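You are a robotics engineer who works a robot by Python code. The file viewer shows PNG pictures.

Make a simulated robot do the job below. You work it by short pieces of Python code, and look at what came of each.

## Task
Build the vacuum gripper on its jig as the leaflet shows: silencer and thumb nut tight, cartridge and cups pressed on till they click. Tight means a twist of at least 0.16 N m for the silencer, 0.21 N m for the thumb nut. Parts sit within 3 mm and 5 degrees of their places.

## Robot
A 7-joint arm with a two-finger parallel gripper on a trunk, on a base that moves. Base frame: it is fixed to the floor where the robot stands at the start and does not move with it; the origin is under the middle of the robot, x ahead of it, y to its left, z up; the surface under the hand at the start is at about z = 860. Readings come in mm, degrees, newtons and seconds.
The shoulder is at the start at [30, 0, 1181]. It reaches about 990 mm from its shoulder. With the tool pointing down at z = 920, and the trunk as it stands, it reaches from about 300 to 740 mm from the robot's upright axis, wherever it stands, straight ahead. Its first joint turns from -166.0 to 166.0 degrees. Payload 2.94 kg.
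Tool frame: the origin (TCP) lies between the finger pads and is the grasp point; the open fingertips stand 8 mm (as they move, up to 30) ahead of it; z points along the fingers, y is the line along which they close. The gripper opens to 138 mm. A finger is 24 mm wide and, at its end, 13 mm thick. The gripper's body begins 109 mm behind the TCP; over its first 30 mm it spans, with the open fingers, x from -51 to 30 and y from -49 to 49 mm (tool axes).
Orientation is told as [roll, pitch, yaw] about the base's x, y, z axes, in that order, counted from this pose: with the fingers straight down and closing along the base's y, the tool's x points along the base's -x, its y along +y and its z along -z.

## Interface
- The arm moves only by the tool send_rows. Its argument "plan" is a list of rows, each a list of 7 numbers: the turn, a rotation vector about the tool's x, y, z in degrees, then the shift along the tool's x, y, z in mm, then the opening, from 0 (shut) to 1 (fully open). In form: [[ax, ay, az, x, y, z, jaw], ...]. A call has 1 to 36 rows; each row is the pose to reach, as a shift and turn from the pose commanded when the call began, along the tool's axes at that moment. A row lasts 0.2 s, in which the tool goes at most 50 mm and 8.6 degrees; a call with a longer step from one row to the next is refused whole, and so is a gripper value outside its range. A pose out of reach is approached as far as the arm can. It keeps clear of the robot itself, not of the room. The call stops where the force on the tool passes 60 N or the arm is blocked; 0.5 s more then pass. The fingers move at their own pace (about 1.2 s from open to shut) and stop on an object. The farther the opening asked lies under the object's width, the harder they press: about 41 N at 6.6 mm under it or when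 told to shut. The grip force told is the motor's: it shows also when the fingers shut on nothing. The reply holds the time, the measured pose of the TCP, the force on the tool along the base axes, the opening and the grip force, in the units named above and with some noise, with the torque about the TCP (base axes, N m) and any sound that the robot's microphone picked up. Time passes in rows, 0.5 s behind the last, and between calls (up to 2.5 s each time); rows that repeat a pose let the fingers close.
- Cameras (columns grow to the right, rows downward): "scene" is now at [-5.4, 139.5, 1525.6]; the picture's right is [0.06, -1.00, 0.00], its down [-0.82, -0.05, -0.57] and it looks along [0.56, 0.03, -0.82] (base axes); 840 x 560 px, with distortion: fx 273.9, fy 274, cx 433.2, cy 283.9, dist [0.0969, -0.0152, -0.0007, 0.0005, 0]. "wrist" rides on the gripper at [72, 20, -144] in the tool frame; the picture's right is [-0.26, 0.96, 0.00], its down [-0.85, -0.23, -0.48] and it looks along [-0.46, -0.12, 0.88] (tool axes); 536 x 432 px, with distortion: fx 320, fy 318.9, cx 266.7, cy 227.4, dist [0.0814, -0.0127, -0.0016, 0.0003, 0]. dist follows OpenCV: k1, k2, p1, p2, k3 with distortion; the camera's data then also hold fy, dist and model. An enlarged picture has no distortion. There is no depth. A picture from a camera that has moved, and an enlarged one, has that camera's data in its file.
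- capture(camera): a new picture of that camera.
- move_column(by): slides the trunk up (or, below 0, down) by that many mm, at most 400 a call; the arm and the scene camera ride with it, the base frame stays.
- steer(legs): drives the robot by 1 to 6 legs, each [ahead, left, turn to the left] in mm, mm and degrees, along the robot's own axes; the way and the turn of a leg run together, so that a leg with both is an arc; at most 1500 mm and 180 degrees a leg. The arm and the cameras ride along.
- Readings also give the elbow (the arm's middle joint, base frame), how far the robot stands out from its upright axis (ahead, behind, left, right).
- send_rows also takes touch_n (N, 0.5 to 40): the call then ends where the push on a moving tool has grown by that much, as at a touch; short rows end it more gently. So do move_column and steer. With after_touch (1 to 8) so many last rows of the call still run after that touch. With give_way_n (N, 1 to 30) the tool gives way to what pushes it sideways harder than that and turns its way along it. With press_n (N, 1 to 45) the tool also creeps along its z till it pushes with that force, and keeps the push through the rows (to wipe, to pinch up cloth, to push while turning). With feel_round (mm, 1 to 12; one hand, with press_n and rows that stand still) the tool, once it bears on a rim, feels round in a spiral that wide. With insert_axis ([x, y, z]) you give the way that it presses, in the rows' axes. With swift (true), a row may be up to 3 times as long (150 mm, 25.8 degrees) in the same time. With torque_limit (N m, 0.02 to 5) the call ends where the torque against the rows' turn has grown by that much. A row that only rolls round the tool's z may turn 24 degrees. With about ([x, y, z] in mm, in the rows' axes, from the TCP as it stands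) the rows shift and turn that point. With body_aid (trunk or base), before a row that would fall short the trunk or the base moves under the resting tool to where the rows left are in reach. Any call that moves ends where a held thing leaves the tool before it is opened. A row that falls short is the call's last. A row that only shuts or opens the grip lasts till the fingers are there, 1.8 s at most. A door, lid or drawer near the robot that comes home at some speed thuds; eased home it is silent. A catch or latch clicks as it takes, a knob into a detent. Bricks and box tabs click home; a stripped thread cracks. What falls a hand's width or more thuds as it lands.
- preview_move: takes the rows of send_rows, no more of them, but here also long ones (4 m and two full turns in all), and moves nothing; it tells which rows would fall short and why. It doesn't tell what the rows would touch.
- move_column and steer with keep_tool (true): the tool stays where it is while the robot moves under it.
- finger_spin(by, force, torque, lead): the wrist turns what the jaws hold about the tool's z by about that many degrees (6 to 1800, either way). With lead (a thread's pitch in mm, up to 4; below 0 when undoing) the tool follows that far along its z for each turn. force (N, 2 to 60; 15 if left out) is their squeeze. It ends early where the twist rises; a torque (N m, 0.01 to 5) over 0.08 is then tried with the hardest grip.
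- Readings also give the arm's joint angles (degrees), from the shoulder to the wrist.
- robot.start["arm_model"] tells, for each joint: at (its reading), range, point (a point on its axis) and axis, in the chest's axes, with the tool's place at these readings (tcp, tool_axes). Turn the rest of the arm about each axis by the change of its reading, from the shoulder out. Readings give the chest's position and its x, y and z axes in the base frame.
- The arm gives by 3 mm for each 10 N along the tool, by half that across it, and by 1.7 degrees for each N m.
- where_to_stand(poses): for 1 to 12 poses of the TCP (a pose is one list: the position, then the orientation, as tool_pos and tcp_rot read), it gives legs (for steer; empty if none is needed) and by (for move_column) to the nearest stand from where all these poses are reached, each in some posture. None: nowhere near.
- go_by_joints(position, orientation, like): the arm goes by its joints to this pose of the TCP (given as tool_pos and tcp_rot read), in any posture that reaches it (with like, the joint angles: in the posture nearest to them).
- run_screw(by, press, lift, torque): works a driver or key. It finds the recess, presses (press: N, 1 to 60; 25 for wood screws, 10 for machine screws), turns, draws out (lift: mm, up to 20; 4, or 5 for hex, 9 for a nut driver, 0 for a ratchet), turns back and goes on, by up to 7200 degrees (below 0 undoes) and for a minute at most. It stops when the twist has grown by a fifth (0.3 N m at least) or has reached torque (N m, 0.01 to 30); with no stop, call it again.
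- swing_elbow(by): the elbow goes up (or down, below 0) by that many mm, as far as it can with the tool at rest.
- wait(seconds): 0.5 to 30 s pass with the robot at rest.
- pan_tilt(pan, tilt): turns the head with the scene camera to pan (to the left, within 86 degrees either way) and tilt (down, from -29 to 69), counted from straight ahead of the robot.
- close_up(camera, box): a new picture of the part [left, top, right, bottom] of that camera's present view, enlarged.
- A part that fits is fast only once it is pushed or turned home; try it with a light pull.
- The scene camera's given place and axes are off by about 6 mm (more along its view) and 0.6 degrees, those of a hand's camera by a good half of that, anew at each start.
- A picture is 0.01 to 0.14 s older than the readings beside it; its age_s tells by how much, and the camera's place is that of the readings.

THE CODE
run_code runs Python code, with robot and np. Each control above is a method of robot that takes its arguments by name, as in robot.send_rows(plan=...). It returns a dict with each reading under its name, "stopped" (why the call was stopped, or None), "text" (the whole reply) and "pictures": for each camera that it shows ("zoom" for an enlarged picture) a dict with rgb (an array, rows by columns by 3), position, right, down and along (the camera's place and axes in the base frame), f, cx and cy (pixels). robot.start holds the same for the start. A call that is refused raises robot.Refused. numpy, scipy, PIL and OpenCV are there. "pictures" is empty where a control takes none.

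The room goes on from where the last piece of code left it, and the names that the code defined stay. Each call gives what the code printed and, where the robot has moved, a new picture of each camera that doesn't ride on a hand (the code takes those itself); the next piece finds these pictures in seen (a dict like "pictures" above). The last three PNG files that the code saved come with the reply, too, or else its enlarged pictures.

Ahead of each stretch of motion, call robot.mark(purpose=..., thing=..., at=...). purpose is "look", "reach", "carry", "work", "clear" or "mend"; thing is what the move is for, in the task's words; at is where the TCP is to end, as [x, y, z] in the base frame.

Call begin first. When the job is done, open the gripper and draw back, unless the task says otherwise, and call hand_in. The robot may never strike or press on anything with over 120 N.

Request:
begin()

```text
The code runs in /workdir/runs/start0.
clock: 0.0
tool_pos: [416.1, -116.5, 1136.9]
tcp_rot: [0.1, 0.0, 0.1]
force: [0.2, -0.3, -0.3]
ft_torque: [0.0, 0.02, 0.02]
finger_gap: 138.3
grasp_force: 0.1
joint angles: [20.4, 6.6, 4.1, 109.9, -0.5, 63.6, -16.1]
elbow: [99.5, -23.8, 1532.0]
trunk travel left (down, up): [-401.0, 53.0]
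robot x, y, heading: [0.4, -1.2, -0.0]
stands out: [468.0, 283.0, 283.0, 283.0]
chest position: [-0.1, 0.4, 1180.8]
chest axes: [[1.0, 0.0, 0.0], [0.0, 1.0, 0.0], [0.0, 0.0, 1.0]]
head pan, tilt: [3.4, 55.6]
at 0 s; pictures: scene
```

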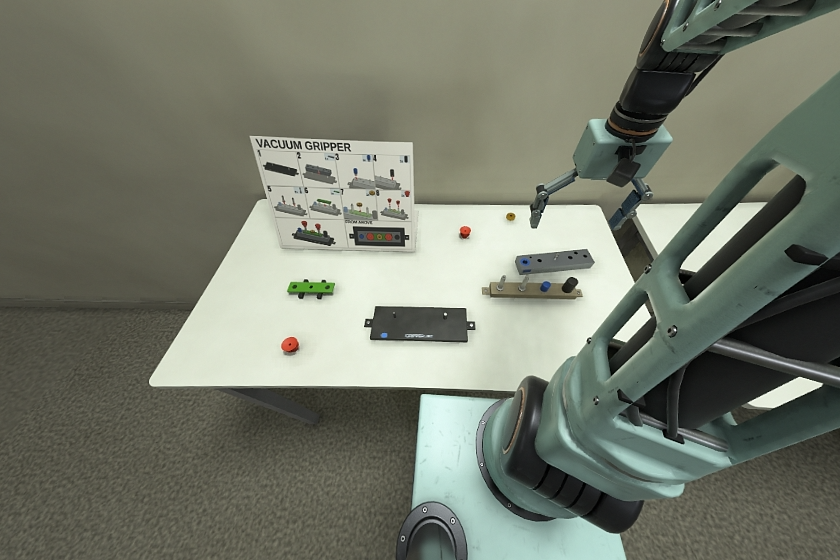

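```python
from PIL import Image
print(robot.start.keys())
print(robot.start['arm_model'])
def save(p,name):
    Image.fromarray(p['rgb']).save(name)
def cu(cam,box,name):
    r=robot.close_up(camera=cam,box=box)
    p=r['pictures']['zoom']
    save(p,name)
    return p
p=cu('scene',[240,125,430,260],'leaf.png')
print({k:v for k,v in p.items() if k!='rgb'},p['rgb'].shape)
p2=cu('scene',[250,145,340,205],'leaf1.png')
p3=cu('scene',[330,145,420,205],'leaf2.png')
```

```text
dict_keys(['stopped', 'text', 'clock', 'tool_pos', 'tcp_rot', 'force', 'ft_torque', 'finger_gap', 'grasp_force', 'joint angles', 'elbow', 'trunk travel left (down, up)', 'robot x, y, heading', 'stands out', 'chest position', 'chest axes', 'head pan, tilt', 'pictures', 'arm_model'])
{'at': [20.45, 6.56, 4.1, 109.89, -0.53, 63.56, -16.13], 'range': [[-164.0, 164.0], [-84.0, 118.0], [-147.0, 147.0], [2.0, 147.0], [-164.0, 164.0], [-115.0, 115.0], [-172.0, 172.0]], 'point': [[30.0, 0.0, -140.0], [30.0, 0.0, 0.0], [41.6, -4.3, 107.3], [101.2, -23.9, 353.7], [212.0, -56.3, 334.5], [416.8, -115.6, 228.5], [416.8, -115.6, 158.5]], 'axis': [[0.0, 0.0, -1.0], [0.3494, 0.937, 0.0], [0.1071, -0.0399, 0.9934], [0.2819, 0.9594, 0.0082], [0.8601, -0.2489, -0.4452], [0.2779, 0.9606, -0.0002], [0.0, -0.0001, -1.0]], 'slides': [False, False, False, False, False, False, False], 'tcp': [416.7, -115.6, -43.5], 'tool_axes': [[-1.0, 0.0001, 0.0], [0.0001, 1.0, -0.0001], [0.0, -0.0001, -1.0]]}
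{'position': array([  -5.4,  139.5, 1525.6]), 'right': array([ 0.0593, -0.9982,  0.    ]), 'down': array([-0.8235, -0.0489, -0.5653]), 'along': array([ 0.5643,  0.0335, -0.8249]), 'f': 1176.6, 'cx': 825.4, 'cy': 662.3, 'age_s': 0.053} (564, 840, 3)
at 0 s; pictures: leaf.png, leaf1.png, leaf2.png
```

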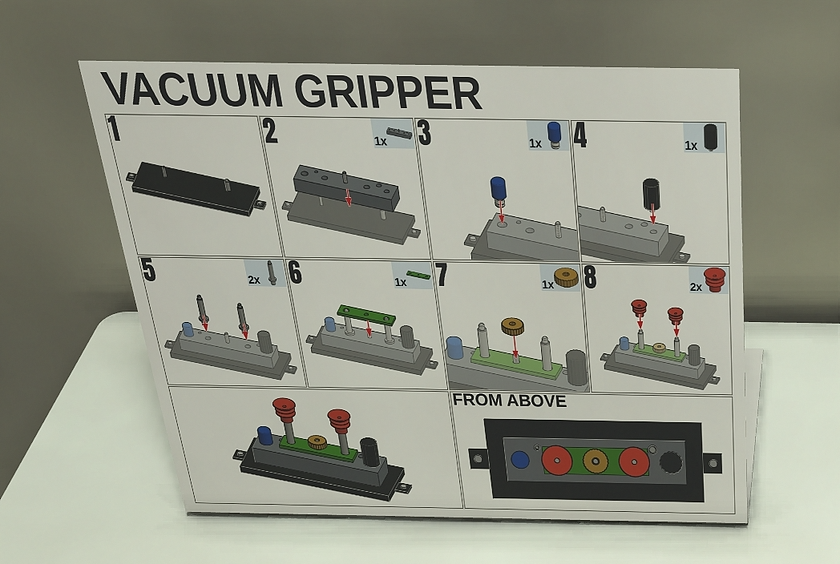

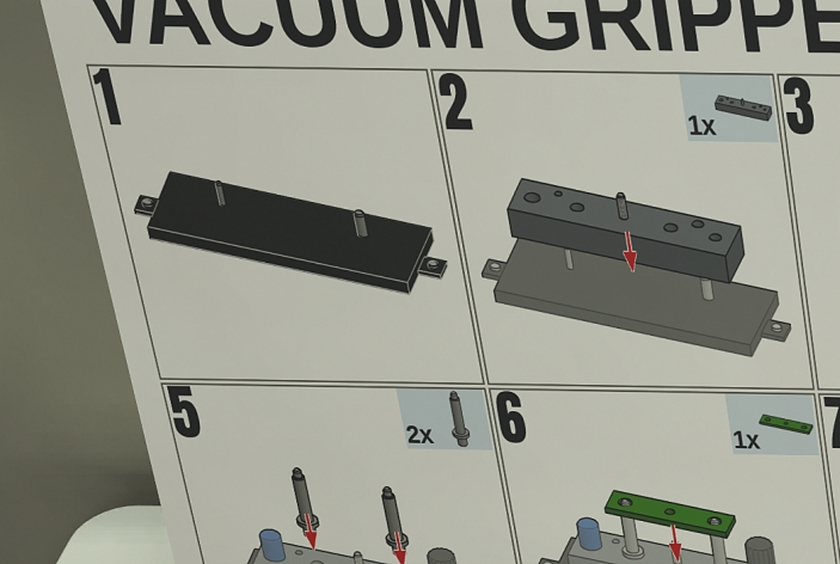

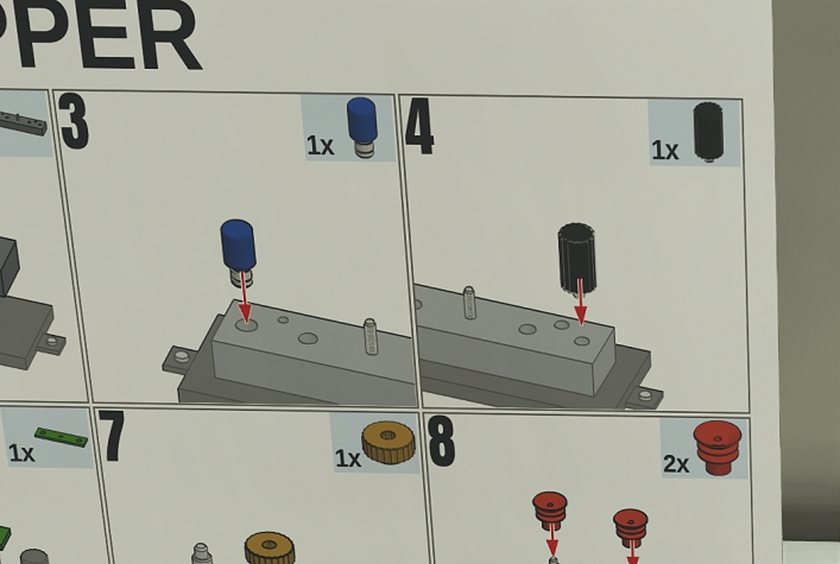

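```python
p2=cu('scene',[265,180,345,230],'leaf1.png')
p3=cu('scene',[338,180,418,230],'leaf2.png')
p3=cu('scene',[340,215,418,255],'leaf3.png')
```

```text
at 0 s; pictures: leaf1.png, leaf2.png, leaf3.png
```

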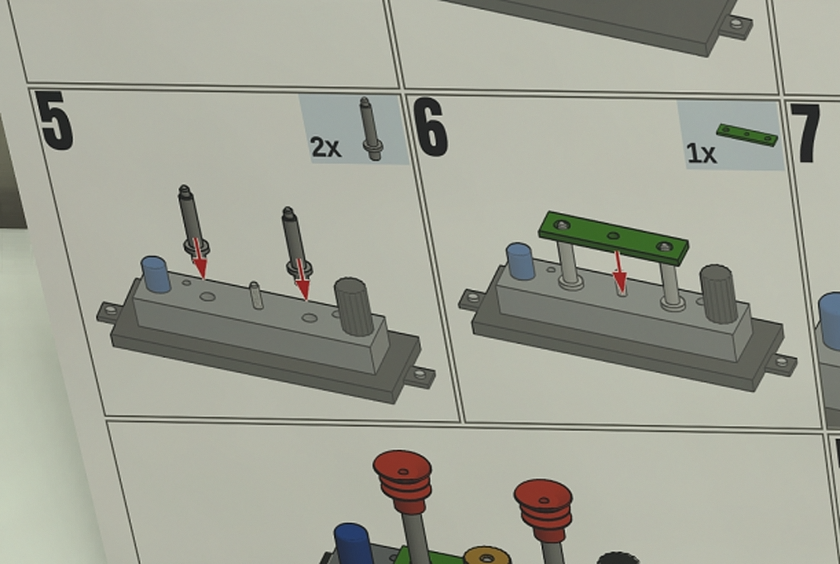

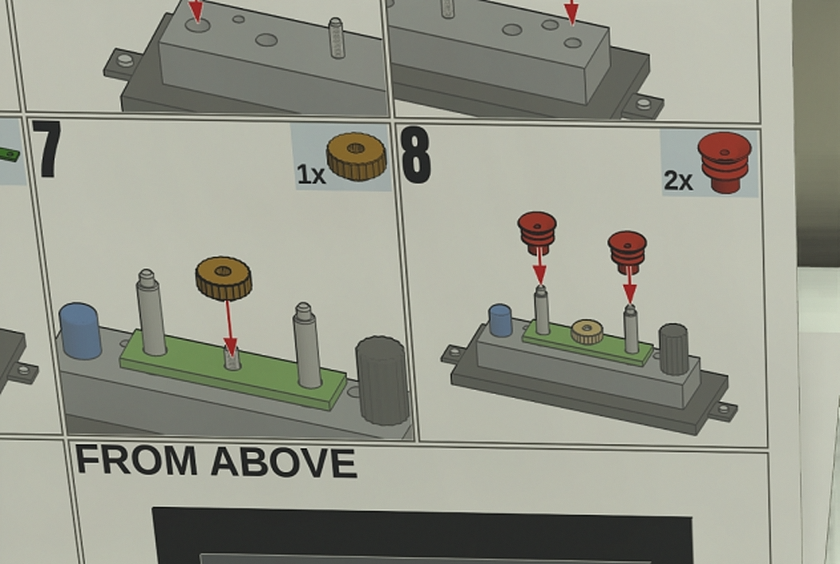

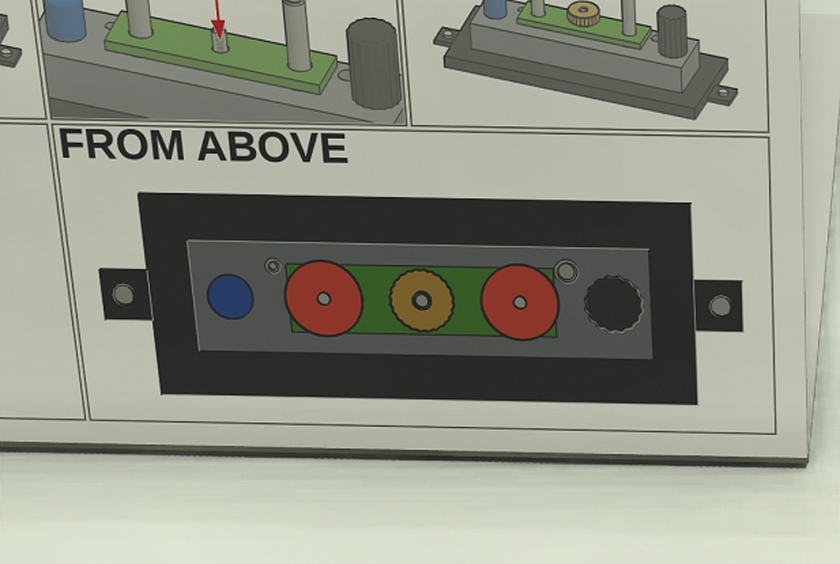

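```python
Z={}
Z['jig']=cu('scene',[355,285,485,365],'a.png')
Z['body']=cu('scene',[505,235,605,290],'b.png')
Z['rack']=cu('scene',[475,255,595,315],'c.png')
```

```text
at 0 s; pictures: a.png, b.png, c.png
```

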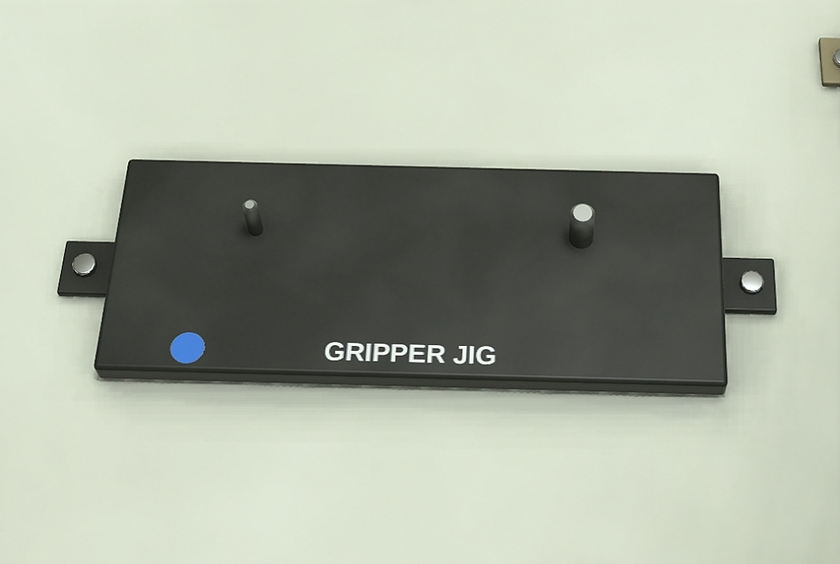

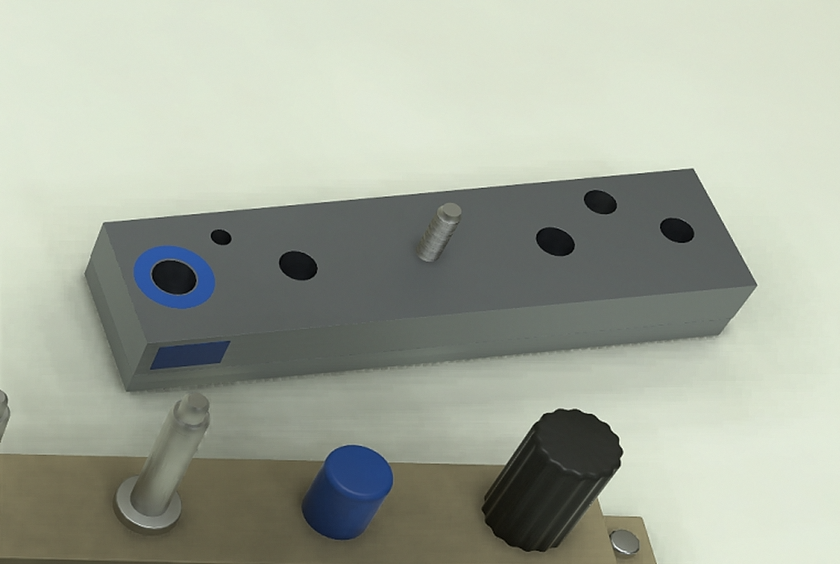

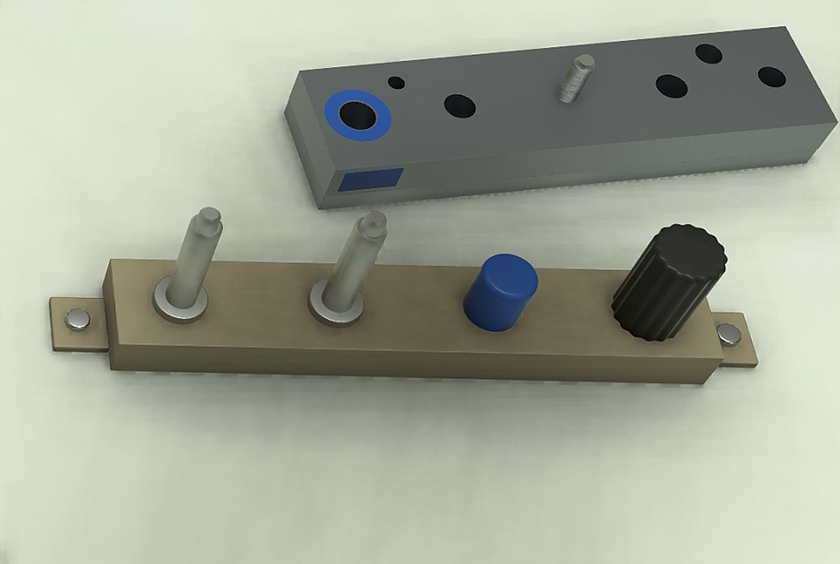

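```python
Z['green']=cu('scene',[275,265,345,310],'a.png')
Z['cupL']=cu('scene',[265,328,315,362],'b.png')
Z['cupR']=cu('scene',[448,200,528,250],'c.png')
```

```text
at 0 s; pictures: a.png, b.png, c.png
```

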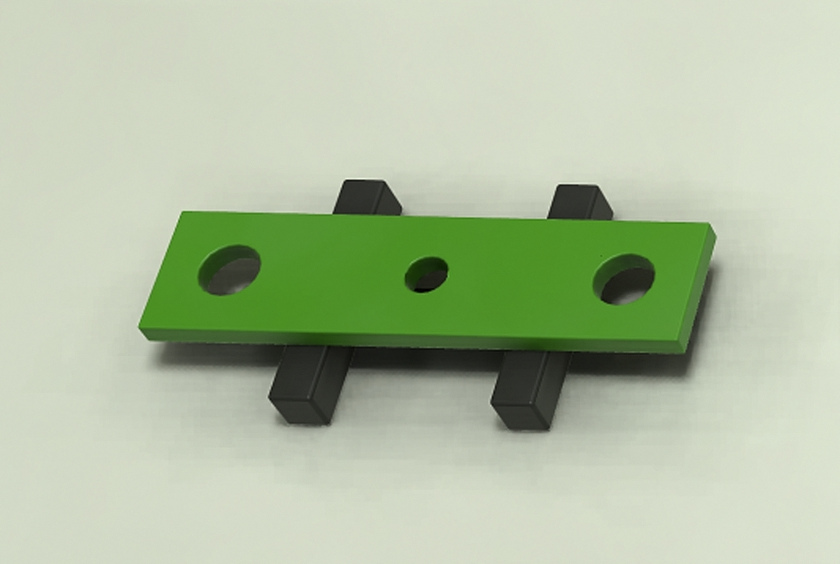

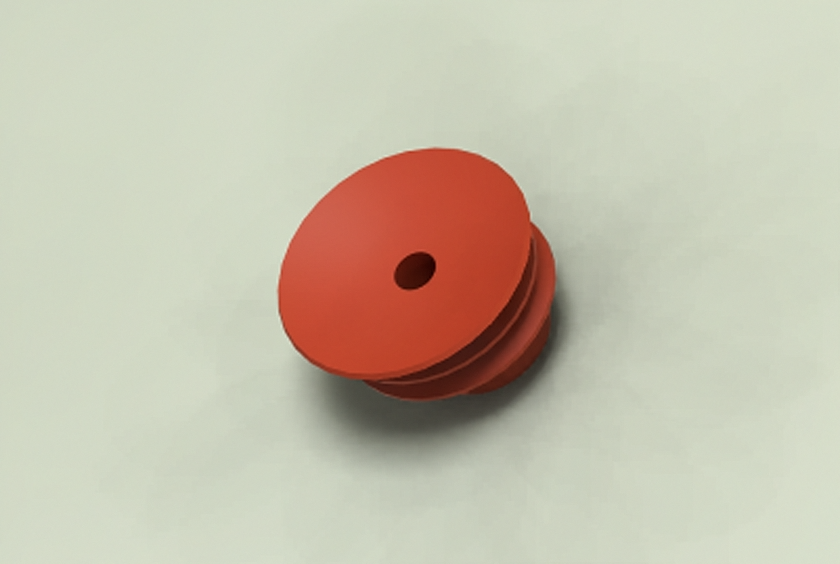

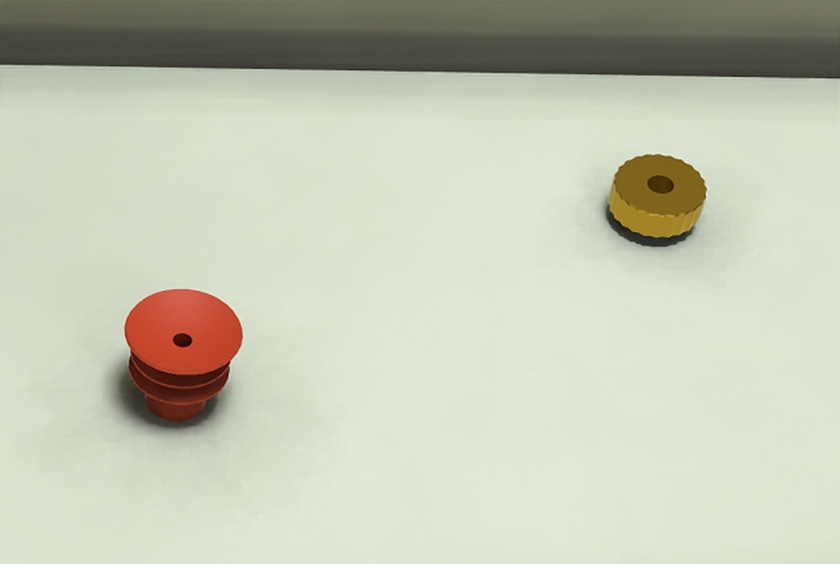

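```python
import cv2
from scipy.spatial.transform import Rotation as Rot
def ray(p,u,v):
    if 'dist' in p and p.get('dist') is not None:
        K=np.array([[p['f'],0,p['cx']],[0,p.get('fy',p['f']),p['cy']],[0,0,1]],float)
        x,y=cv2.undistortPoints(np.array([[[u,v]]],float),K,np.array(p['dist'],float)).ravel()
    else:
        x=(u-p['cx'])/p['f']; y=(v-p['cy'])/p['f']
    d=np.array(p['along'])+x*np.array(p['right'])+y*np.array(p['down'])
    return np.array(p['position'],float),d/np.linalg.norm(d)
def atz(p,u,v,z):
    o,d=ray(p,u,v); return o+d*(z-o[2])/d[2]
def proj(p,X):
    d=np.array(X,float)-p['position']
    x=d@p['right']/(d@p['along']); y=d@p['down']/(d@p['along'])
    if p.get('dist') is not None:
        k1,k2,p1,p2,k3=p['dist']; r2=x*x+y*y; s=1+k1*r2+k2*r2*r2+k3*r2**3
        x,y=x*s+2*p1*x*y+p2*(r2+2*x*x), y*s+p1*(r2+2*y*y)+2*p2*x*y
    return np.array([p['cx']+p['f']*x,p['cy']+p.get('fy',p['f'])*y])
def tri(*obs):
    A=np.zeros((3,3));b=np.zeros(3);rs=[]
    for p,u,v in obs:
        o,d=ray(p,u,v);M=np.eye(3)-np.outer(d,d);A+=M;b+=M@o;rs.append((o,M))
    X=np.linalg.solve(A,b)
    return X,[float(np.linalg.norm(M@(X-o))) for o,M in rs]
np.set_printoptions(precision=2,suppress=True,linewidth=150)
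r=robot.capture(camera='wrist'); W0=r['pictures']['wrist']; save(W0,'w.png')
print({k:v for k,v in W0.items() if k!='rgb'})
print(r['text'])
for n,pts in dict(jig=[(254,230,872),(581,240,872),(95,368,872),(727,384,872),(130,160,872),(718,175,872),(96,378,860),(727,393,860)],
  body=[(105,223,885),(693,169,885),(757,285,885),(147,344,885),(127,390,860),(720,333,860),(86,273,860)],
  rack=[(181,297,885),(336,301,885),(490,307,885),(648,315,885),(112,370,860),(705,383,860)],
  green=[(229,270,875),(426,274,875),(624,278,875),(182,211,875),(710,223,875),(678,340,875),(139,328,875)],
  cupL=[(404,262,885)],cupR=[(183,331,885),(660,184,870)]).items():
    for q in pts: print(n,q,atz(Z[n],*q))
```

```text
{'position': array([ 345.3,  -95. , 1280.2]), 'right': array([0.26, 0.96, 0.  ]), 'down': array([ 0.85, -0.23,  0.48]), 'along': array([ 0.46, -0.12, -0.88]), 'f': 320.0, 'cx': 266.7, 'cy': 227.4, 'fy': 318.9, 'dist': array([ 0.08, -0.01, -0.  ,  0.  ,  0.  ]), 'model': 'radial', 'age_s': 0.021}
taken
jig (254, 230, 872) [329.6  262.66 872.  ]
jig (581, 240, 872) [332.99 128.21 872.  ]
jig (95, 368, 872) [265.66 316.49 872.  ]
jig (727, 384, 872) [273.67  69.17 872.  ]
jig (130, 160, 872) [359.38 319.48 872.  ]
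jig (718, 175, 872) [366.84  71.9  872.  ]
jig (96, 378, 860) [266.45 318.54 860.  ]
jig (727, 393, 860) [275.    67.92 860.  ]
body (105, 223, 885) [550.45 -80.75 885.  ]
body (693, 169, 885) [ 587.55 -289.24  885.  ]
body (757, 285, 885) [ 535.97 -297.92  885.  ]
body (147, 344, 885) [498.41 -88.84 885.  ]
body (127, 390, 860) [497.79 -88.55 860.  ]
body (720, 333, 860) [ 534.69 -296.58  860.  ]
body (86, 273, 860) [548.57 -80.09 860.  ]
rack (181, 297, 885) [433.12 -21.86 885.  ]
rack (336, 301, 885) [434.8  -81.39 885.  ]
rack (490, 307, 885) [ 435.51 -140.22  885.  ]
rack (648, 315, 885) [ 435.39 -200.15  885.  ]
rack (112, 370, 860) [414.03   1.48 860.  ]
rack (705, 383, 860) [ 421.76 -228.94  860.  ]
green (229, 270, 875) [407.64 553.01 875.  ]
green (426, 274, 875) [409.21 508.09 875.  ]
green (624, 278, 875) [410.8  463.01 875.  ]
green (182, 211, 875) [423.  569.3 875. ]
green (710, 223, 875) [426.88 447.52 875.  ]
green (678, 340, 875) [395.08 446.38 875.  ]
green (139, 328, 875) [391.07 567.84 875.  ]
cupL (404, 262, 885) [237.48 501.26 885.  ]
cupR (183, 331, 885) [651.53  73.92 885.  ]
cupR (660, 184, 870) [743.85 -84.22 870.  ]
at 0 s; pictures: w.png
```

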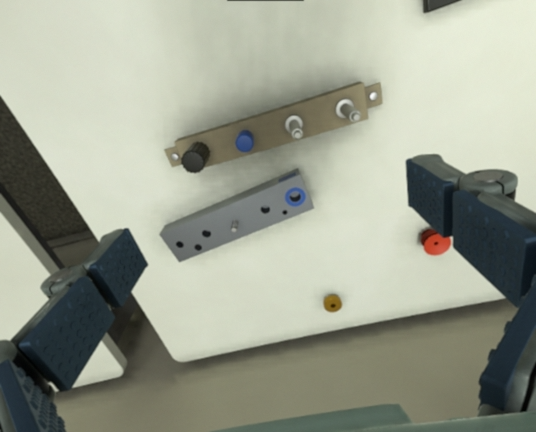

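```python
Z['w_body']=cu('wrist',[150,155,325,275],'a.png')
Z['w_rack1']=cu('wrist',[160,105,280,185],'b.png')
Z['w_rack2']=cu('wrist',[270,70,390,150],'c.png')
print(Z['w_body']['rgb'].shape, repr(Z['w_body']['right'].tolist()))
```

```text
(434, 536, 3) [0.2619, 0.965, 0.0004]
at 0 s; pictures: a.png, b.png, c.png
```

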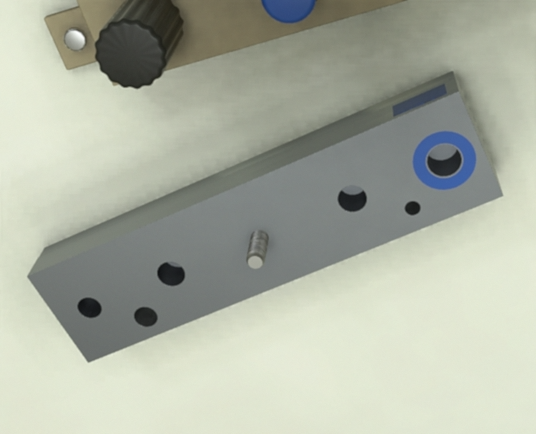

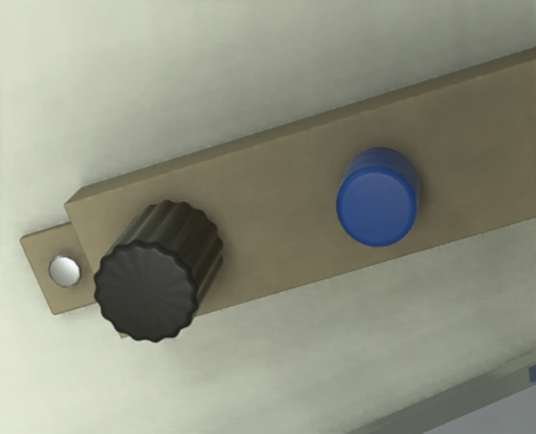

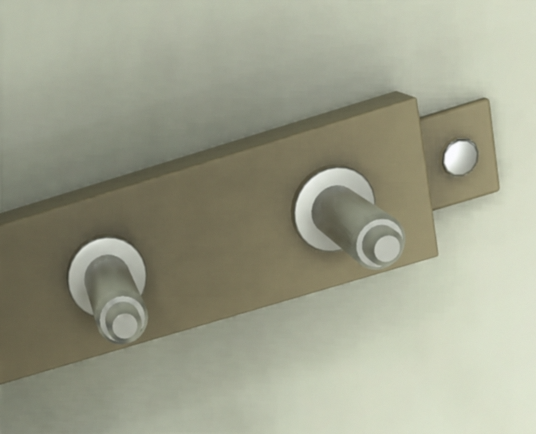

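```python
B=Z['body'];WB=Z['w_body'];RK=Z['rack'];W1=Z['w_rack1'];W2=Z['w_rack2']
pairs=dict(
 c_farL=((B,105,223),(WB,503,195)), c_farR=((B,693,169),(WB,89,362)), c_nearR=((B,757,285),(WB,28,276)), c_nearL=((B,147,344),(WB,459,91)),
 b_nearL=((B,127,390),(WB,454,71)), b_nearR=((B,720,333),(WB,46,248)),
 blue=((B,174,277),(WB,444,160)), pinS=((B,221,237),(WB,412.5,208)), stemL=((B,298,265.5),(WB,352.5,198)), stud=((B,450,210),(WB,255,262)),
 stemR=((B,555,241.5),(WB,171,273.5)), pinB=((B,600,202),(WB,146,316.5)), sil=((B,677,230.5),(WB,89.5,307.5)),
 silTop=((RK,692,250),(W1,146,292)), cartTop=((RK,510,275),(W1,377,206)), stem1top=((RK,210,214),(W2,387,249)), stem2top=((RK,376,218),(W2,124,326)),
 boltL=((RK,78,318),(W2,461,157)), boltR=((RK,730,333),(W1,64,271)), rackNL=((RK,118,344),(W2,416,98)), rackFL=((RK,111,259),(W2,437,256)), rackNR=((RK,723,358),(W1,66,204)),
 col1=((RK,181,297),(W2,335,209)),col2=((RK,337,301),(W2,107,276)))
T={}
for k,v in pairs.items():
    T[k],e=tri(*v); print(k,T[k],np.round(e,1))
Z['w_nut']=cu('wrist',[300,275,365,330],'a.png')
Z['w_cup']=cu('wrist',[400,215,465,270],'b.png')
Z['w_jig']=cu('wrist',[400,0,490,60],'c.png')
```

```text
c_farL [536.92 -78.73 896.55] [3.6 3.6]
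c_farR [ 557.54 -271.91  916.34] [3.6 3.6]
c_nearR [ 509.57 -280.36  915.78] [3.2 3.2]
c_nearL [485.91 -86.78 897.18] [3.5 3.5]
b_nearL [485.43 -86.56 872.62] [3.5 3.5]
b_nearR [ 510.27 -280.49  889.43] [3. 3.]
blue [514.02 -99.14 897.5 ] [3.9 3.9]
pinS [ 532.26 -117.13  897.57] [3.9 3.9]
stemL [ 519.53 -140.23  900.13] [4. 4.]
stud [ 526.1  -183.17  923.99] [4.2 4.2]
stemR [ 529.22 -223.87  908.22] [4. 4.]
pinB [ 545.42 -241.11  910.73] [4. 4.]
sil [ 532.67 -262.01  913.46] [3.7 3.7]
silTop [ 425.68 -195.84  939.95] [3.3 3.3]
cartTop [ 426.07 -138.89  917.25] [3.7 3.7]
stem1top [425.9  -21.69 945.41] [3. 3.]
stem2top [426.81 -81.21 946.66] [3.4 3.4]
boltL [424.22  14.72 876.23] [3.1 3.1]
boltR [ 426.06 -231.29  887.98] [3.3 3.3]
rackNL [405.25   2.36 888.44] [3.2 3.2]
rackFL [444.62   2.85 887.98] [3.1 3.1]
rackNR [ 407.38 -219.9   898.81] [3.3 3.3]
col1 [424.99 -21.85 893.13] [3.1 3.1]
col2 [425.55 -80.87 894.95] [3.5 3.5]
at 0 s; pictures: a.png, b.png, c.png
```

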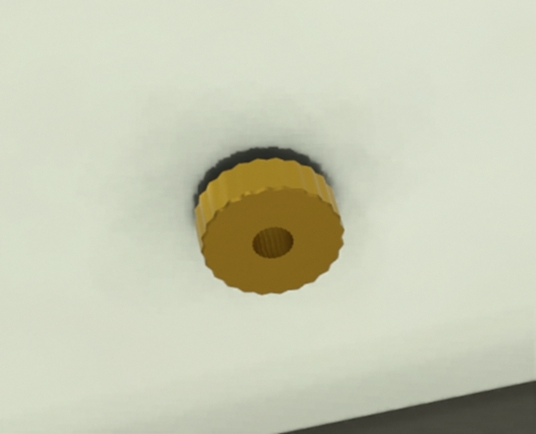

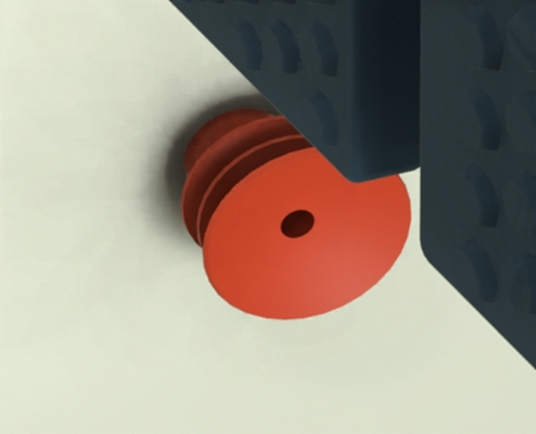

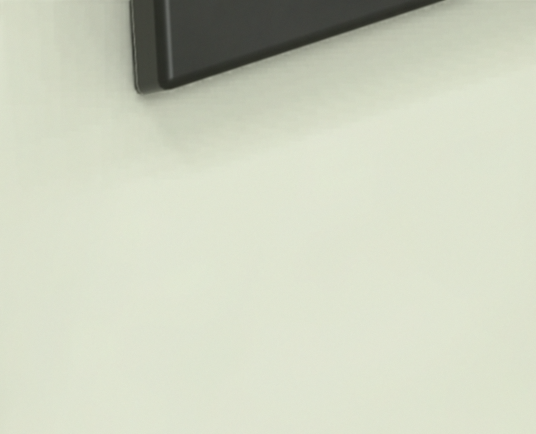

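```python
for i in range(5):
    r=robot.capture(camera='wrist'); p=r['pictures']['wrist']
    print(p['position'].tolist(),p['right'].tolist(),p['along'].tolist())
print(r.keys())
for i in range(3):
    r=robot.capture(camera='scene'); p=r['pictures']['scene']
    print(p['position'].tolist(),p['right'].tolist(),p['along'].tolist())
Z['grip']=cu('scene',[515,110,685,240],'a.png')
Z['w_fL']=cu('wrist',[60,215,180,320],'b.png')
Z['w_fR']=cu('wrist',[385,140,505,245],'c.png')
print([m for m in dir(robot) if not m.startswith('_')])
```

```text
[345.3, -95.0, 1280.2] [0.2619, 0.965, 0.0004] [0.459, -0.1242, -0.8797]
[345.3, -95.0, 1280.2] [0.2619, 0.965, 0.0004] [0.459, -0.1242, -0.8797]
[345.3, -95.0, 1280.2] [0.2619, 0.965, 0.0004] [0.459, -0.1242, -0.8797]
[345.3, -95.0, 1280.2] [0.2619, 0.965, 0.0004] [0.459, -0.1242, -0.8797]
[345.3, -95.0, 1280.2] [0.2619, 0.965, 0.0004] [0.459, -0.1242, -0.8797]
dict_keys(['stopped', 'text', 'taken', 'pictures'])
[-5.4, 139.5, 1525.6] [0.0593, -0.9982, 0.0] [0.5643, 0.0335, -0.8249]
[-5.4, 139.5, 1525.6] [0.0593, -0.9982, 0.0] [0.5643, 0.0335, -0.8249]
[-5.4, 139.5, 1525.6] [0.0593, -0.9982, 0.0] [0.5643, 0.0335, -0.8249]
['Refused', 'start']
at 0 s; pictures: a.png, b.png, c.png
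```

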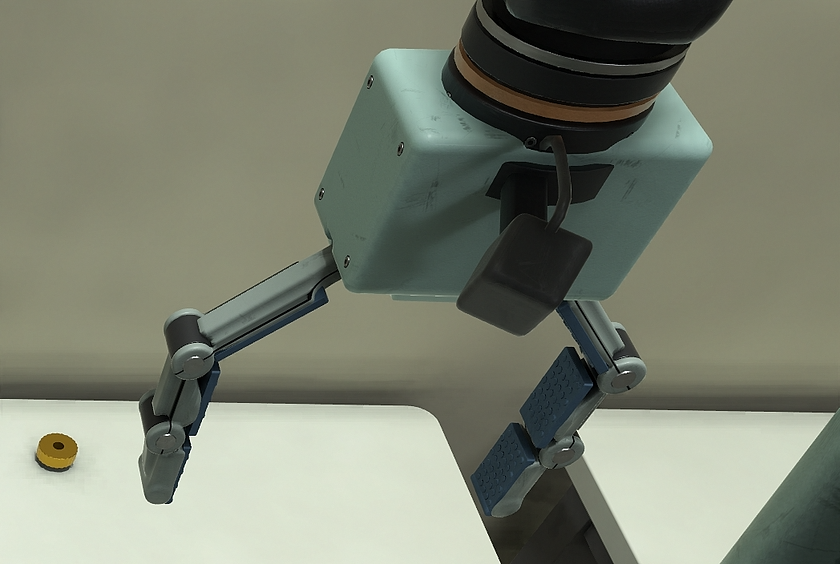

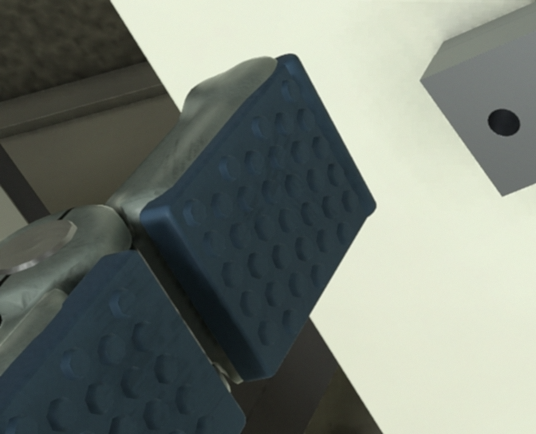

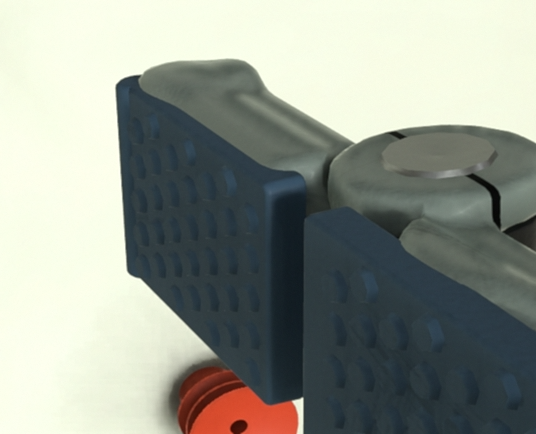

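```python
R0=np.diag([-1.,1,-1])
def Rtool(rpy): return Rot.from_euler('xyz',rpy,degrees=True).as_matrix()@R0
def camR(p): return np.array([p['right'],p['down'],p['along']]).T
Rm=R0.T@camR(W0); print(Rm.round(4).tolist())
cm=np.array([71.6,20.3,-143.7])
def toolpic(p):
    q=dict(p); q['position']=cm; q['right'],q['down'],q['along']=Rm.T; return q
def aty(p,u,v,y):
    o,d=ray(p,u,v); return o+d*(y-o[1])/d[1]
for u,v in [(296,55),(376,207),(274,374),(165,212)]: print('L',aty(toolpic(Z['w_fL']),u,v,-69))
for u,v in [(117,86),(128,273),(272,402),(267,186)]: print('R',aty(toolpic(Z['w_fR']),u,v,69))
# wrist-only estimates
for k,v in pairs.items():
    z={'c':890,'b':860}.get(k.split('_')[0],890)
    if k in('c_farL','c_farR','c_nearR','c_nearL','b_nearL','b_nearR','blue','pinS','stemL','stemR','pinB','sil'):
        print(k,atz(*v[0],z),atz(*v[1],z))
poses=[[540,-187,900,0,0,100],[316,195,910,0,0,92],[320,108,950,0,0,92],[409,508,895,0,0,92],[237,501,900,0,0,92],[651,74,900,0,0,92],[744,-84,892,0,0,92]]
print(robot.where_to_stand(poses=poses)['text'])
```

```text
[[-0.2619, -0.849, -0.459], [0.965, -0.2307, -0.1242], [-0.0004, -0.4755, 0.8797]]
L [ 13.4  -69.     2.54]
L [-10.19 -69.     2.1 ]
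L [ -9.04 -69.   -31.35]
L [ 14.11 -69.   -32.19]
R [13.97 69.   -1.89]
R [-9.4  69.   -1.21]
R [ -6.22  69.   -36.46]
R [ 15.65  69.   -36.15]
c_farL [546.12 -79.03 890.  ] [537.1  -80.93 890.  ]
c_farR [ 582.92 -285.89  890.  ] [ 571.59 -288.5   890.  ]
c_nearR [ 531.74 -294.51  890.  ] [ 520.38 -297.01  890.  ]
c_nearL [494.48 -87.05 890.  ] [485.94 -89.27 890.  ]
b_nearL [497.79 -88.55 860.  ] [487.21 -88.99 860.  ]
b_nearR [ 534.69 -296.58  860.  ] [ 521.79 -297.74  860.  ]
blue [523.61 -99.57 890.  ] [ 514.32 -102.04  890.  ]
pinS [ 542.19 -117.78  890.  ] [ 532.88 -120.38  890.  ]
stemL [ 531.12 -142.    890.  ] [ 521.33 -144.46  890.  ]
stemR [ 546.92 -230.91  890.  ] [ 536.18 -233.88  890.  ]
pinB [ 565.72 -250.19  890.  ] [ 554.75 -253.08  890.  ]
sil [ 554.33 -273.52  890.  ] [ 543.31 -276.52  890.  ]
legs: [[150.0, 75.0, 0.0]]
by: -300.0
at 0 s; pictures: scene
```

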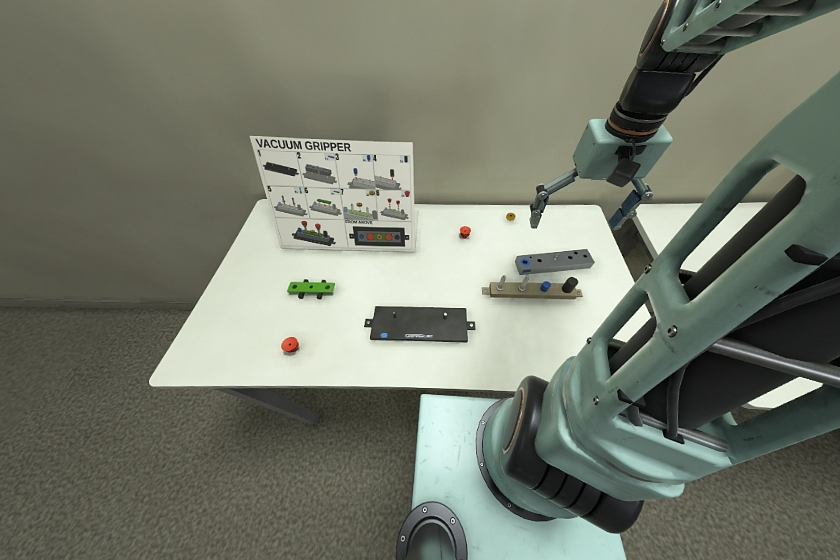

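```python
for q in poses:
    print(q,robot.where_to_stand(poses=[q])['text'].replace('\n',' '))
cmdP=np.array([416.6,-115.4,1136.9]); cmdR=R0.copy()
def rowto(P,R,jaw,P0=None,Rr=None):
    P0=cmdP if P0 is None else P0; Rr=cmdR if Rr is None else Rr
    return list(Rot.from_matrix(Rr.T@R).as_rotvec(degrees=True))+list(Rr.T@(np.array(P)-P0))+[jaw]
for q in poses:
    r=robot.preview_move(plan=[rowto(q[:3],Rtool(q[3:]),0.5)])
    print(q,r['text'])
```

```text
[540, -187, 900, 0, 0, 100] legs: [] by: 0.0
[316, 195, 910, 0, 0, 92] legs: [] by: 0.0
[320, 108, 950, 0, 0, 92] legs: [] by: 0.0
[409, 508, 895, 0, 0, 92] legs: [[0.0, 75.0, 0.0]] by: 0.0
[237, 501, 900, 0, 0, 92] legs: [] by: 0.0
[651, 74, 900, 0, 0, 92] legs: [[150.0, 0.0, 0.0]] by: -300.0
[744, -84, 892, 0, 0, 92] legs: [[225.0, 0.0, 0.0], [0.0, 0.0, 30.0]] by: -300.0
[540, -187, 900, 0, 0, 100] every row is in reach
[316, 195, 910, 0, 0, 92] every row is in reach
[320, 108, 950, 0, 0, 92] every row is in reach
[409, 508, 895, 0, 0, 92] every row is in reach
[237, 501, 900, 0, 0, 92] every row is in reach
[651, 74, 900, 0, 0, 92] every row is in reach
[744, -84, 892, 0, 0, 92] would fall short: row 1 (row 1: the arm is stretched; short by 8.0 mm and 2.0 degrees; no clear posture reaches the last pose from here; it does with the base 100.0 mm ahead and 0.0 to the left; it does with the tool turned by [1.0, -15.0, 0.0] degrees about the base axes; with body_aid the robot looks for a place from which the rows are in reach)
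at 0 s; pictures: scene
```

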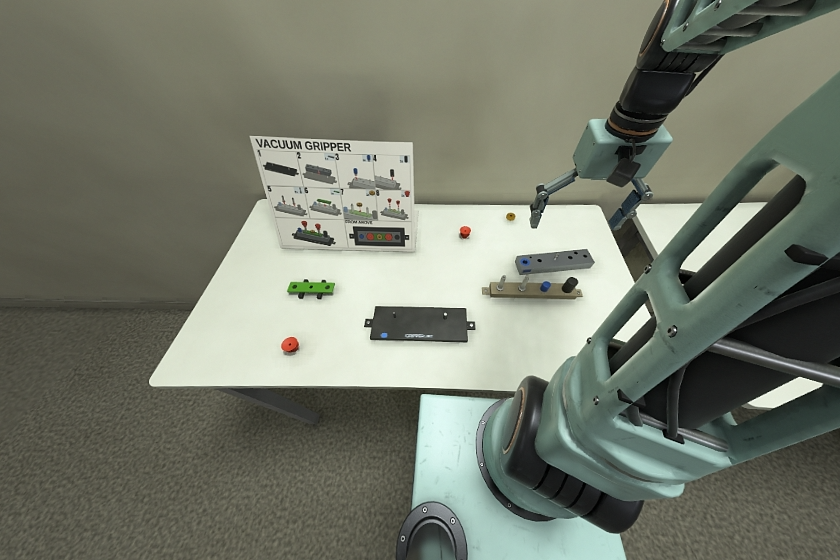

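```python
for z in (870,875): print(atz(Z['w_nut'],273,242,z),atz(Z['cupR'],660,184,z))
for z in (885,890): print(atz(Z['w_cup'],297,224,z),atz(Z['cupR'],182,340,z))
for q in [[725,-86,892,0,0,92],[730,-86,892,0,0,92],[735,-86,892,0,0,92],[730,-86,950,0,0,92],[310,105,930,0,0,92],[280,105,930,0,0,92],[280,105,1020,0,0,92],[260,105,930,0,0,92]]:
    r=robot.preview_move(plan=[rowto(q[:3],Rtool(q[3:]),0.5)])
    print(q,r['text'])
```

```text
[731.89 -85.26 870.  ] [743.85 -84.22 870.  ]
[727.17 -85.38 875.  ] [738.14 -82.52 875.  ]
[639.37  73.15 885.  ] [647.64  74.25 885.  ]
[635.65  71.02 890.  ] [642.54  74.76 890.  ]
[725, -86, 892, 0, 0, 92] every row is in reach
[730, -86, 892, 0, 0, 92] every row is in reach
[735, -86, 892, 0, 0, 92] every row is in reach
[730, -86, 950, 0, 0, 92] every row is in reach
[310, 105, 930, 0, 0, 92] every row is in reach
[280, 105, 930, 0, 0, 92] every row is in reach
[280, 105, 1020, 0, 0, 92] every row is in reach
[260, 105, 930, 0, 0, 92] would fall short: row 1 (row 1: joint 4 at its end (1 is at the shoulder); short by 42.0 mm and 11.0 degrees; the last pose is in reach with the trunk moved by -100.0 mm; with body_aid the robot looks for a place from which the rows are in reach)
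at 0 s; pictures: scene
```

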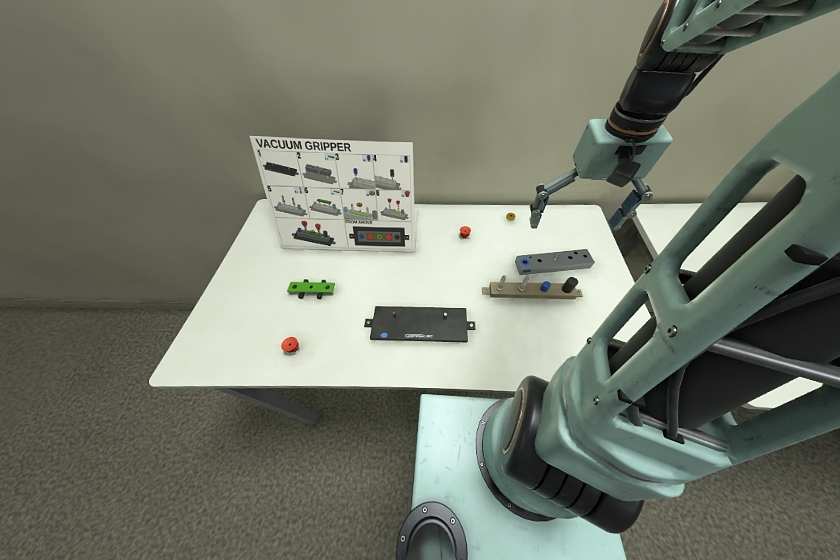

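```python
from scipy.spatial.transform import Slerp
LOG=[]; jaw=1.0; cmdYaw=0.0
def truepose():
    p=robot.capture(camera='wrist')['pictures']['wrist']
    Rc=camR(p); U,_,Vt=np.linalg.svd(Rc@Rm.T); R=U@Vt
    return np.array(p['position'])-R@cm,R,p
def rpy(R): return Rot.from_matrix(R@R0.T).as_euler('xyz',degrees=True)
def after(r,full=False):
    global curP,curR,curW,last
    last=r
    curP,curR,curW=truepose()
    LOG.append((np.array(r['tool_pos']),np.array(r['tcp_rot']),curP.copy(),curR.copy(),np.array(curW['position'])))
    if full: print(r['text'])
    else:
        print('t',r['clock'],'stop',r['stopped'],'pos',r['tool_pos'],'F',r['force'],'T',r['ft_torque'],'gap',r['finger_gap'],r['grasp_force'])
        known=('clock','tool_pos','tcp_rot','force:','ft_torque','finger_gap','grasp_force','joint angles','elbow','trunk','robot x','stands','chest','head pan')
        for l in r['text'].split('\n'):
            if not l.startswith(known): print('   >',l)
    print('   cam-pose',curP,rpy(curR),'cmd',cmdP,rpy(cmdR))
    return r
def curve(pts,rad=40):
    pts=[np.array(p,float) for p in pts]; out=[pts[0]]
    for i in range(1,len(pts)-1):
        a,b,c=pts[i-1],pts[i],pts[i+1]
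        la,lc=np.linalg.norm(b-a),np.linalg.norm(c-b)
        ra=min(rad,la*0.5); rc=min(rad,lc*0.5)
        s=b+(a-b)/la*ra; e=b+(c-b)/lc*rc
        for t in np.linspace(0,1,20): out.append((1-t)**2*s+2*t*(1-t)*b+t*t*e)
    out.append(pts[-1]); out=np.array(out)
    S=np.r_[0,np.cumsum(np.linalg.norm(np.diff(out,axis=0),axis=1))]
    return out,S
def plan_path(pts,R=None,j=None,rad=40,vmax=42,wmax=7.8,rot_span=(0,1),jaw_span=(0,0.7),nmin=3,hold=0):
    R=cmdR if R is None else R; j=jaw if j is None else j
    C,S=curve([cmdP]+list(pts),rad); L=S[-1]
    rv=Rot.from_matrix(cmdR.T@R).as_rotvec(degrees=True)
    for n in range(nmin,37):
        t=(np.arange(n)+0.5)/n; a=min(0.45,4/n)
        v=np.minimum(1,np.minimum(t,1-t)/a); v=np.sin(v*np.pi/2)**1.5
        s=np.cumsum(v)/v.sum(); rows=[]
        for x in s:
            P=np.array([np.interp(x*L,S,C[:,k]) for k in range(3)]) if L>1e-6 else C[-1]
            fr=np.clip((x-rot_span[0])/(rot_span[1]-rot_span[0]),0,1)
            fj=np.clip((x-jaw_span[0])/(jaw_span[1]-jaw_span[0]),0,1)
            rows.append(list(rv*fr)+list(cmdR.T@(P-cmdP))+[jaw+(j-jaw)*fj])
        A=np.vstack([np.zeros(7),rows]); D=np.diff(A,axis=0)
        if np.linalg.norm(D[:,:3],axis=1).max()<=wmax and np.linalg.norm(D[:,3:6],axis=1).max()<=vmax: break
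    else: raise Exception('too long')
    rows+= [rows[-1]]*hold
    return [[float(x) for x in r] for r in rows]
def send(rows,full=False,**kw):
    global cmdP,cmdR,jaw
    r=robot.send_rows(plan=rows,**kw)
    e=np.array(rows[-1])
    cmdP=cmdP+cmdR@e[3:6]; cmdR=cmdR@Rot.from_rotvec(e[:3],degrees=True).as_matrix(); jaw=float(e[6])
    return after(r,full)
def go(pts,R=None,j=None,full=False,kw={},**k):
    return send(plan_path(pts,R,j,**k),full,**kw)
def Ry(y): return Rtool([0,0,y])
robot.mark(purpose='reach',thing='gripper body',at=[531,-188,895])
r=go([[531,-188,1000],[531,-188,960]],Ry(99.4),0.56,full=True,rot_span=(0,0.95))
V={}; V[1]=curW; save(curW,'w.png')
```

```text
clock: 3.6
tool_pos: [530.8, -188.1, 960.5]
tcp_rot: [0.2, -0.2, 99.4]
force: [-0.4, -0.4, -0.1]
ft_torque: [0.02, -0.02, -0.03]
finger_gap: 78.4
grasp_force: 0.1
joint angles: [33.0, 40.1, 17.4, 92.7, -14.6, 49.7, -109.2]
elbow: [254.8, -131.3, 1434.0]
joints allow a turn about the tool's z of: [330.0, -90.0]
trunk travel left (down, up): [-401.0, 53.0]
robot x, y, heading: [0.4, -1.2, -0.0]
stands out: [594.0, 283.0, 283.0, 287.0]
chest position: [-0.1, 0.4, 1180.8]
chest axes: [[1.0, 0.0, 0.0], [0.0, 1.0, 0.0001], [0.0, -0.0001, 1.0]]
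head pan, tilt: [3.4, 55.6]
   cam-pose [ 532.96 -189.5   960.78] [ 0.32 -0.07 99.44] cmd [ 531. -188.  960.] [ 0.   0.  99.4]
at 4 s; pictures: scene, w.png
```

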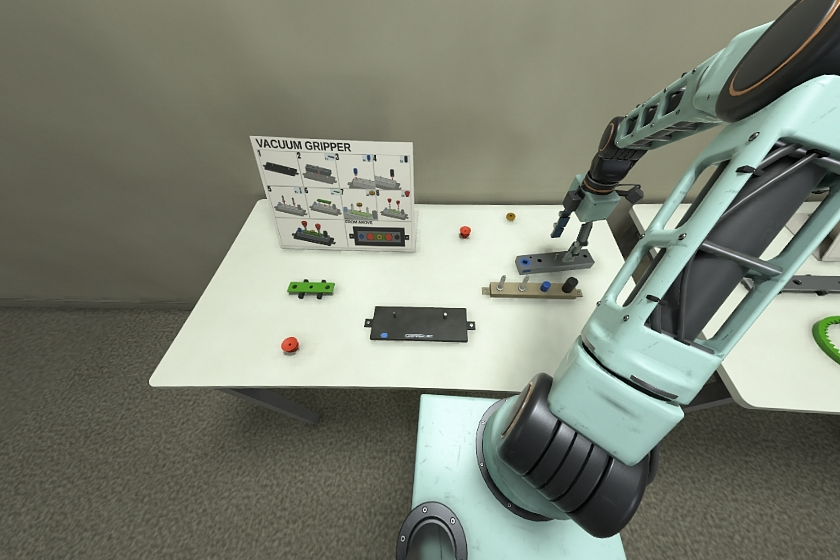

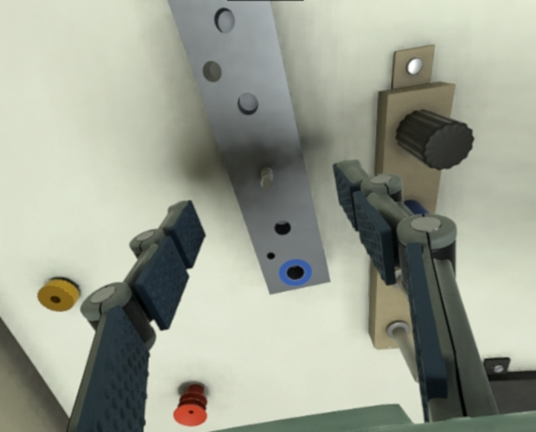

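```python
def mount(pos,rot,p):
    R=Rtool(rot); return R.T@(p['position']-np.array(pos)), Rot.from_matrix((R.T@camR(p))@Rm.T).as_rotvec(degrees=True)
print(mount(robot.start['tool_pos'],robot.start['tcp_rot'],W0)); print(mount(r['tool_pos'],r['tcp_rot'],V[1]))
print(repr(r['tool_pos']),repr(r['tcp_rot']),r['joint angles'])
Z['1a']=cu('wrist',[150,0,310,130],'a.png')
Z['1b']=cu('wrist',[220,160,370,300],'b.png')
Z['1c']=cu('wrist',[350,35,510,175],'c.png')
```

```text
(array([  70.76,   21.87, -143.26]), array([ 0.1, -0. ,  0.1]))
(array([  73.02,   18.05, -144.19]), array([-0.12,  0.13, -0.04]))
[530.8, -188.1, 960.5] [0.2, -0.2, 99.4] [33.0, 40.1, 17.4, 92.7, -14.6, 49.7, -109.2]
at 4 s; pictures: a.png, b.png, c.png
```

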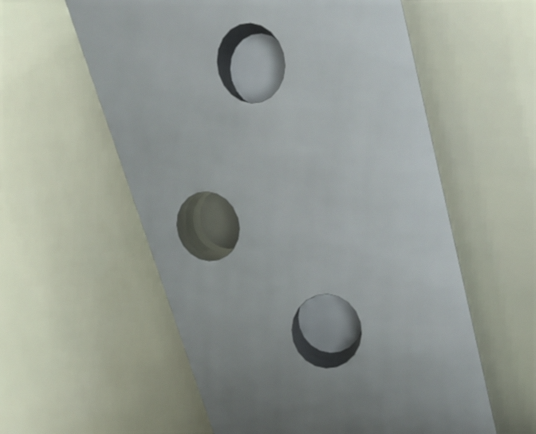

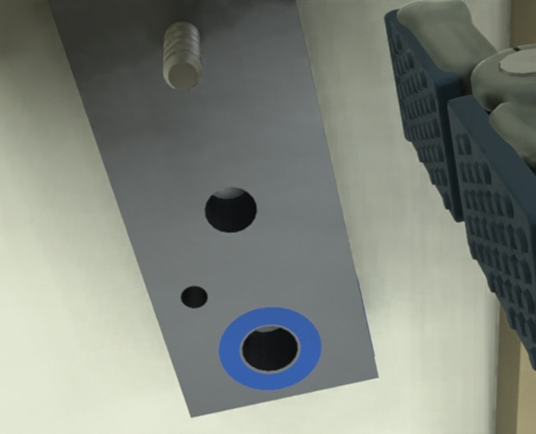

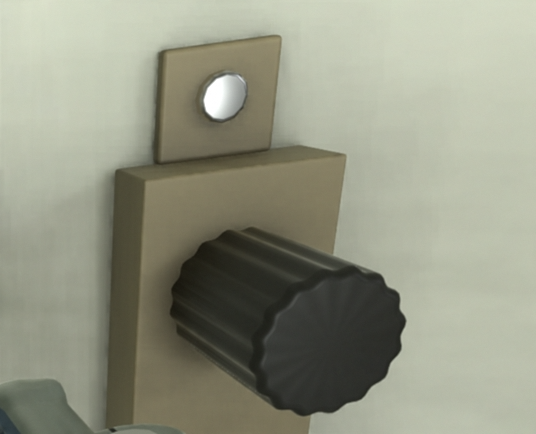

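```python
Z['1d']=cu('wrist',[25,265,95,322],'a.png')
Z['1e']=cu('wrist',[160,375,230,431],'b.png')
Z['1f']=cu('wrist',[465,340,535,397],'c.png')
def montage(ps,name,cols=2):
    ims=[p['rgb'] if isinstance(p,dict) else p for p in ps]
    h=max(i.shape[0] for i in ims); w=max(i.shape[1] for i in ims)
    rows=(len(ims)+cols-1)//cols; M=np.zeros((rows*h,cols*w,3),np.uint8)
    for k,i in enumerate(ims): M[(k//cols)*h:(k//cols)*h+i.shape[0],(k%cols)*w:(k%cols)*w+i.shape[1]]=i
    Image.fromarray(M).save(name)
AM=robot.start['arm_model']
def fk(q,chest):
    Tm=np.eye(4)
    for i in range(7):
        a=np.array(AM['axis'][i]);a=a/np.linalg.norm(a);p=np.array(AM['point'][i])
        Rj=Rot.from_rotvec(a*(q[i]-AM['at'][i]),degrees=True).as_matrix()
        M=np.eye(4);M[:3,:3]=Rj;M[:3,3]=p-Rj@p;Tm=Tm@M
    return Tm[:3,:3]@np.array(AM['tcp'])+Tm[:3,3]+chest, Tm[:3,:3]@np.array(AM['tool_axes']).T
P,R=fk(r['joint angles'],np.array(r['chest position']));print(P,rpy(R))
```

```text
[ 531.57 -188.22  960.71] [ 0.21 -0.14 99.3 ]
at 4 s; pictures: a.png, b.png, c.png
```

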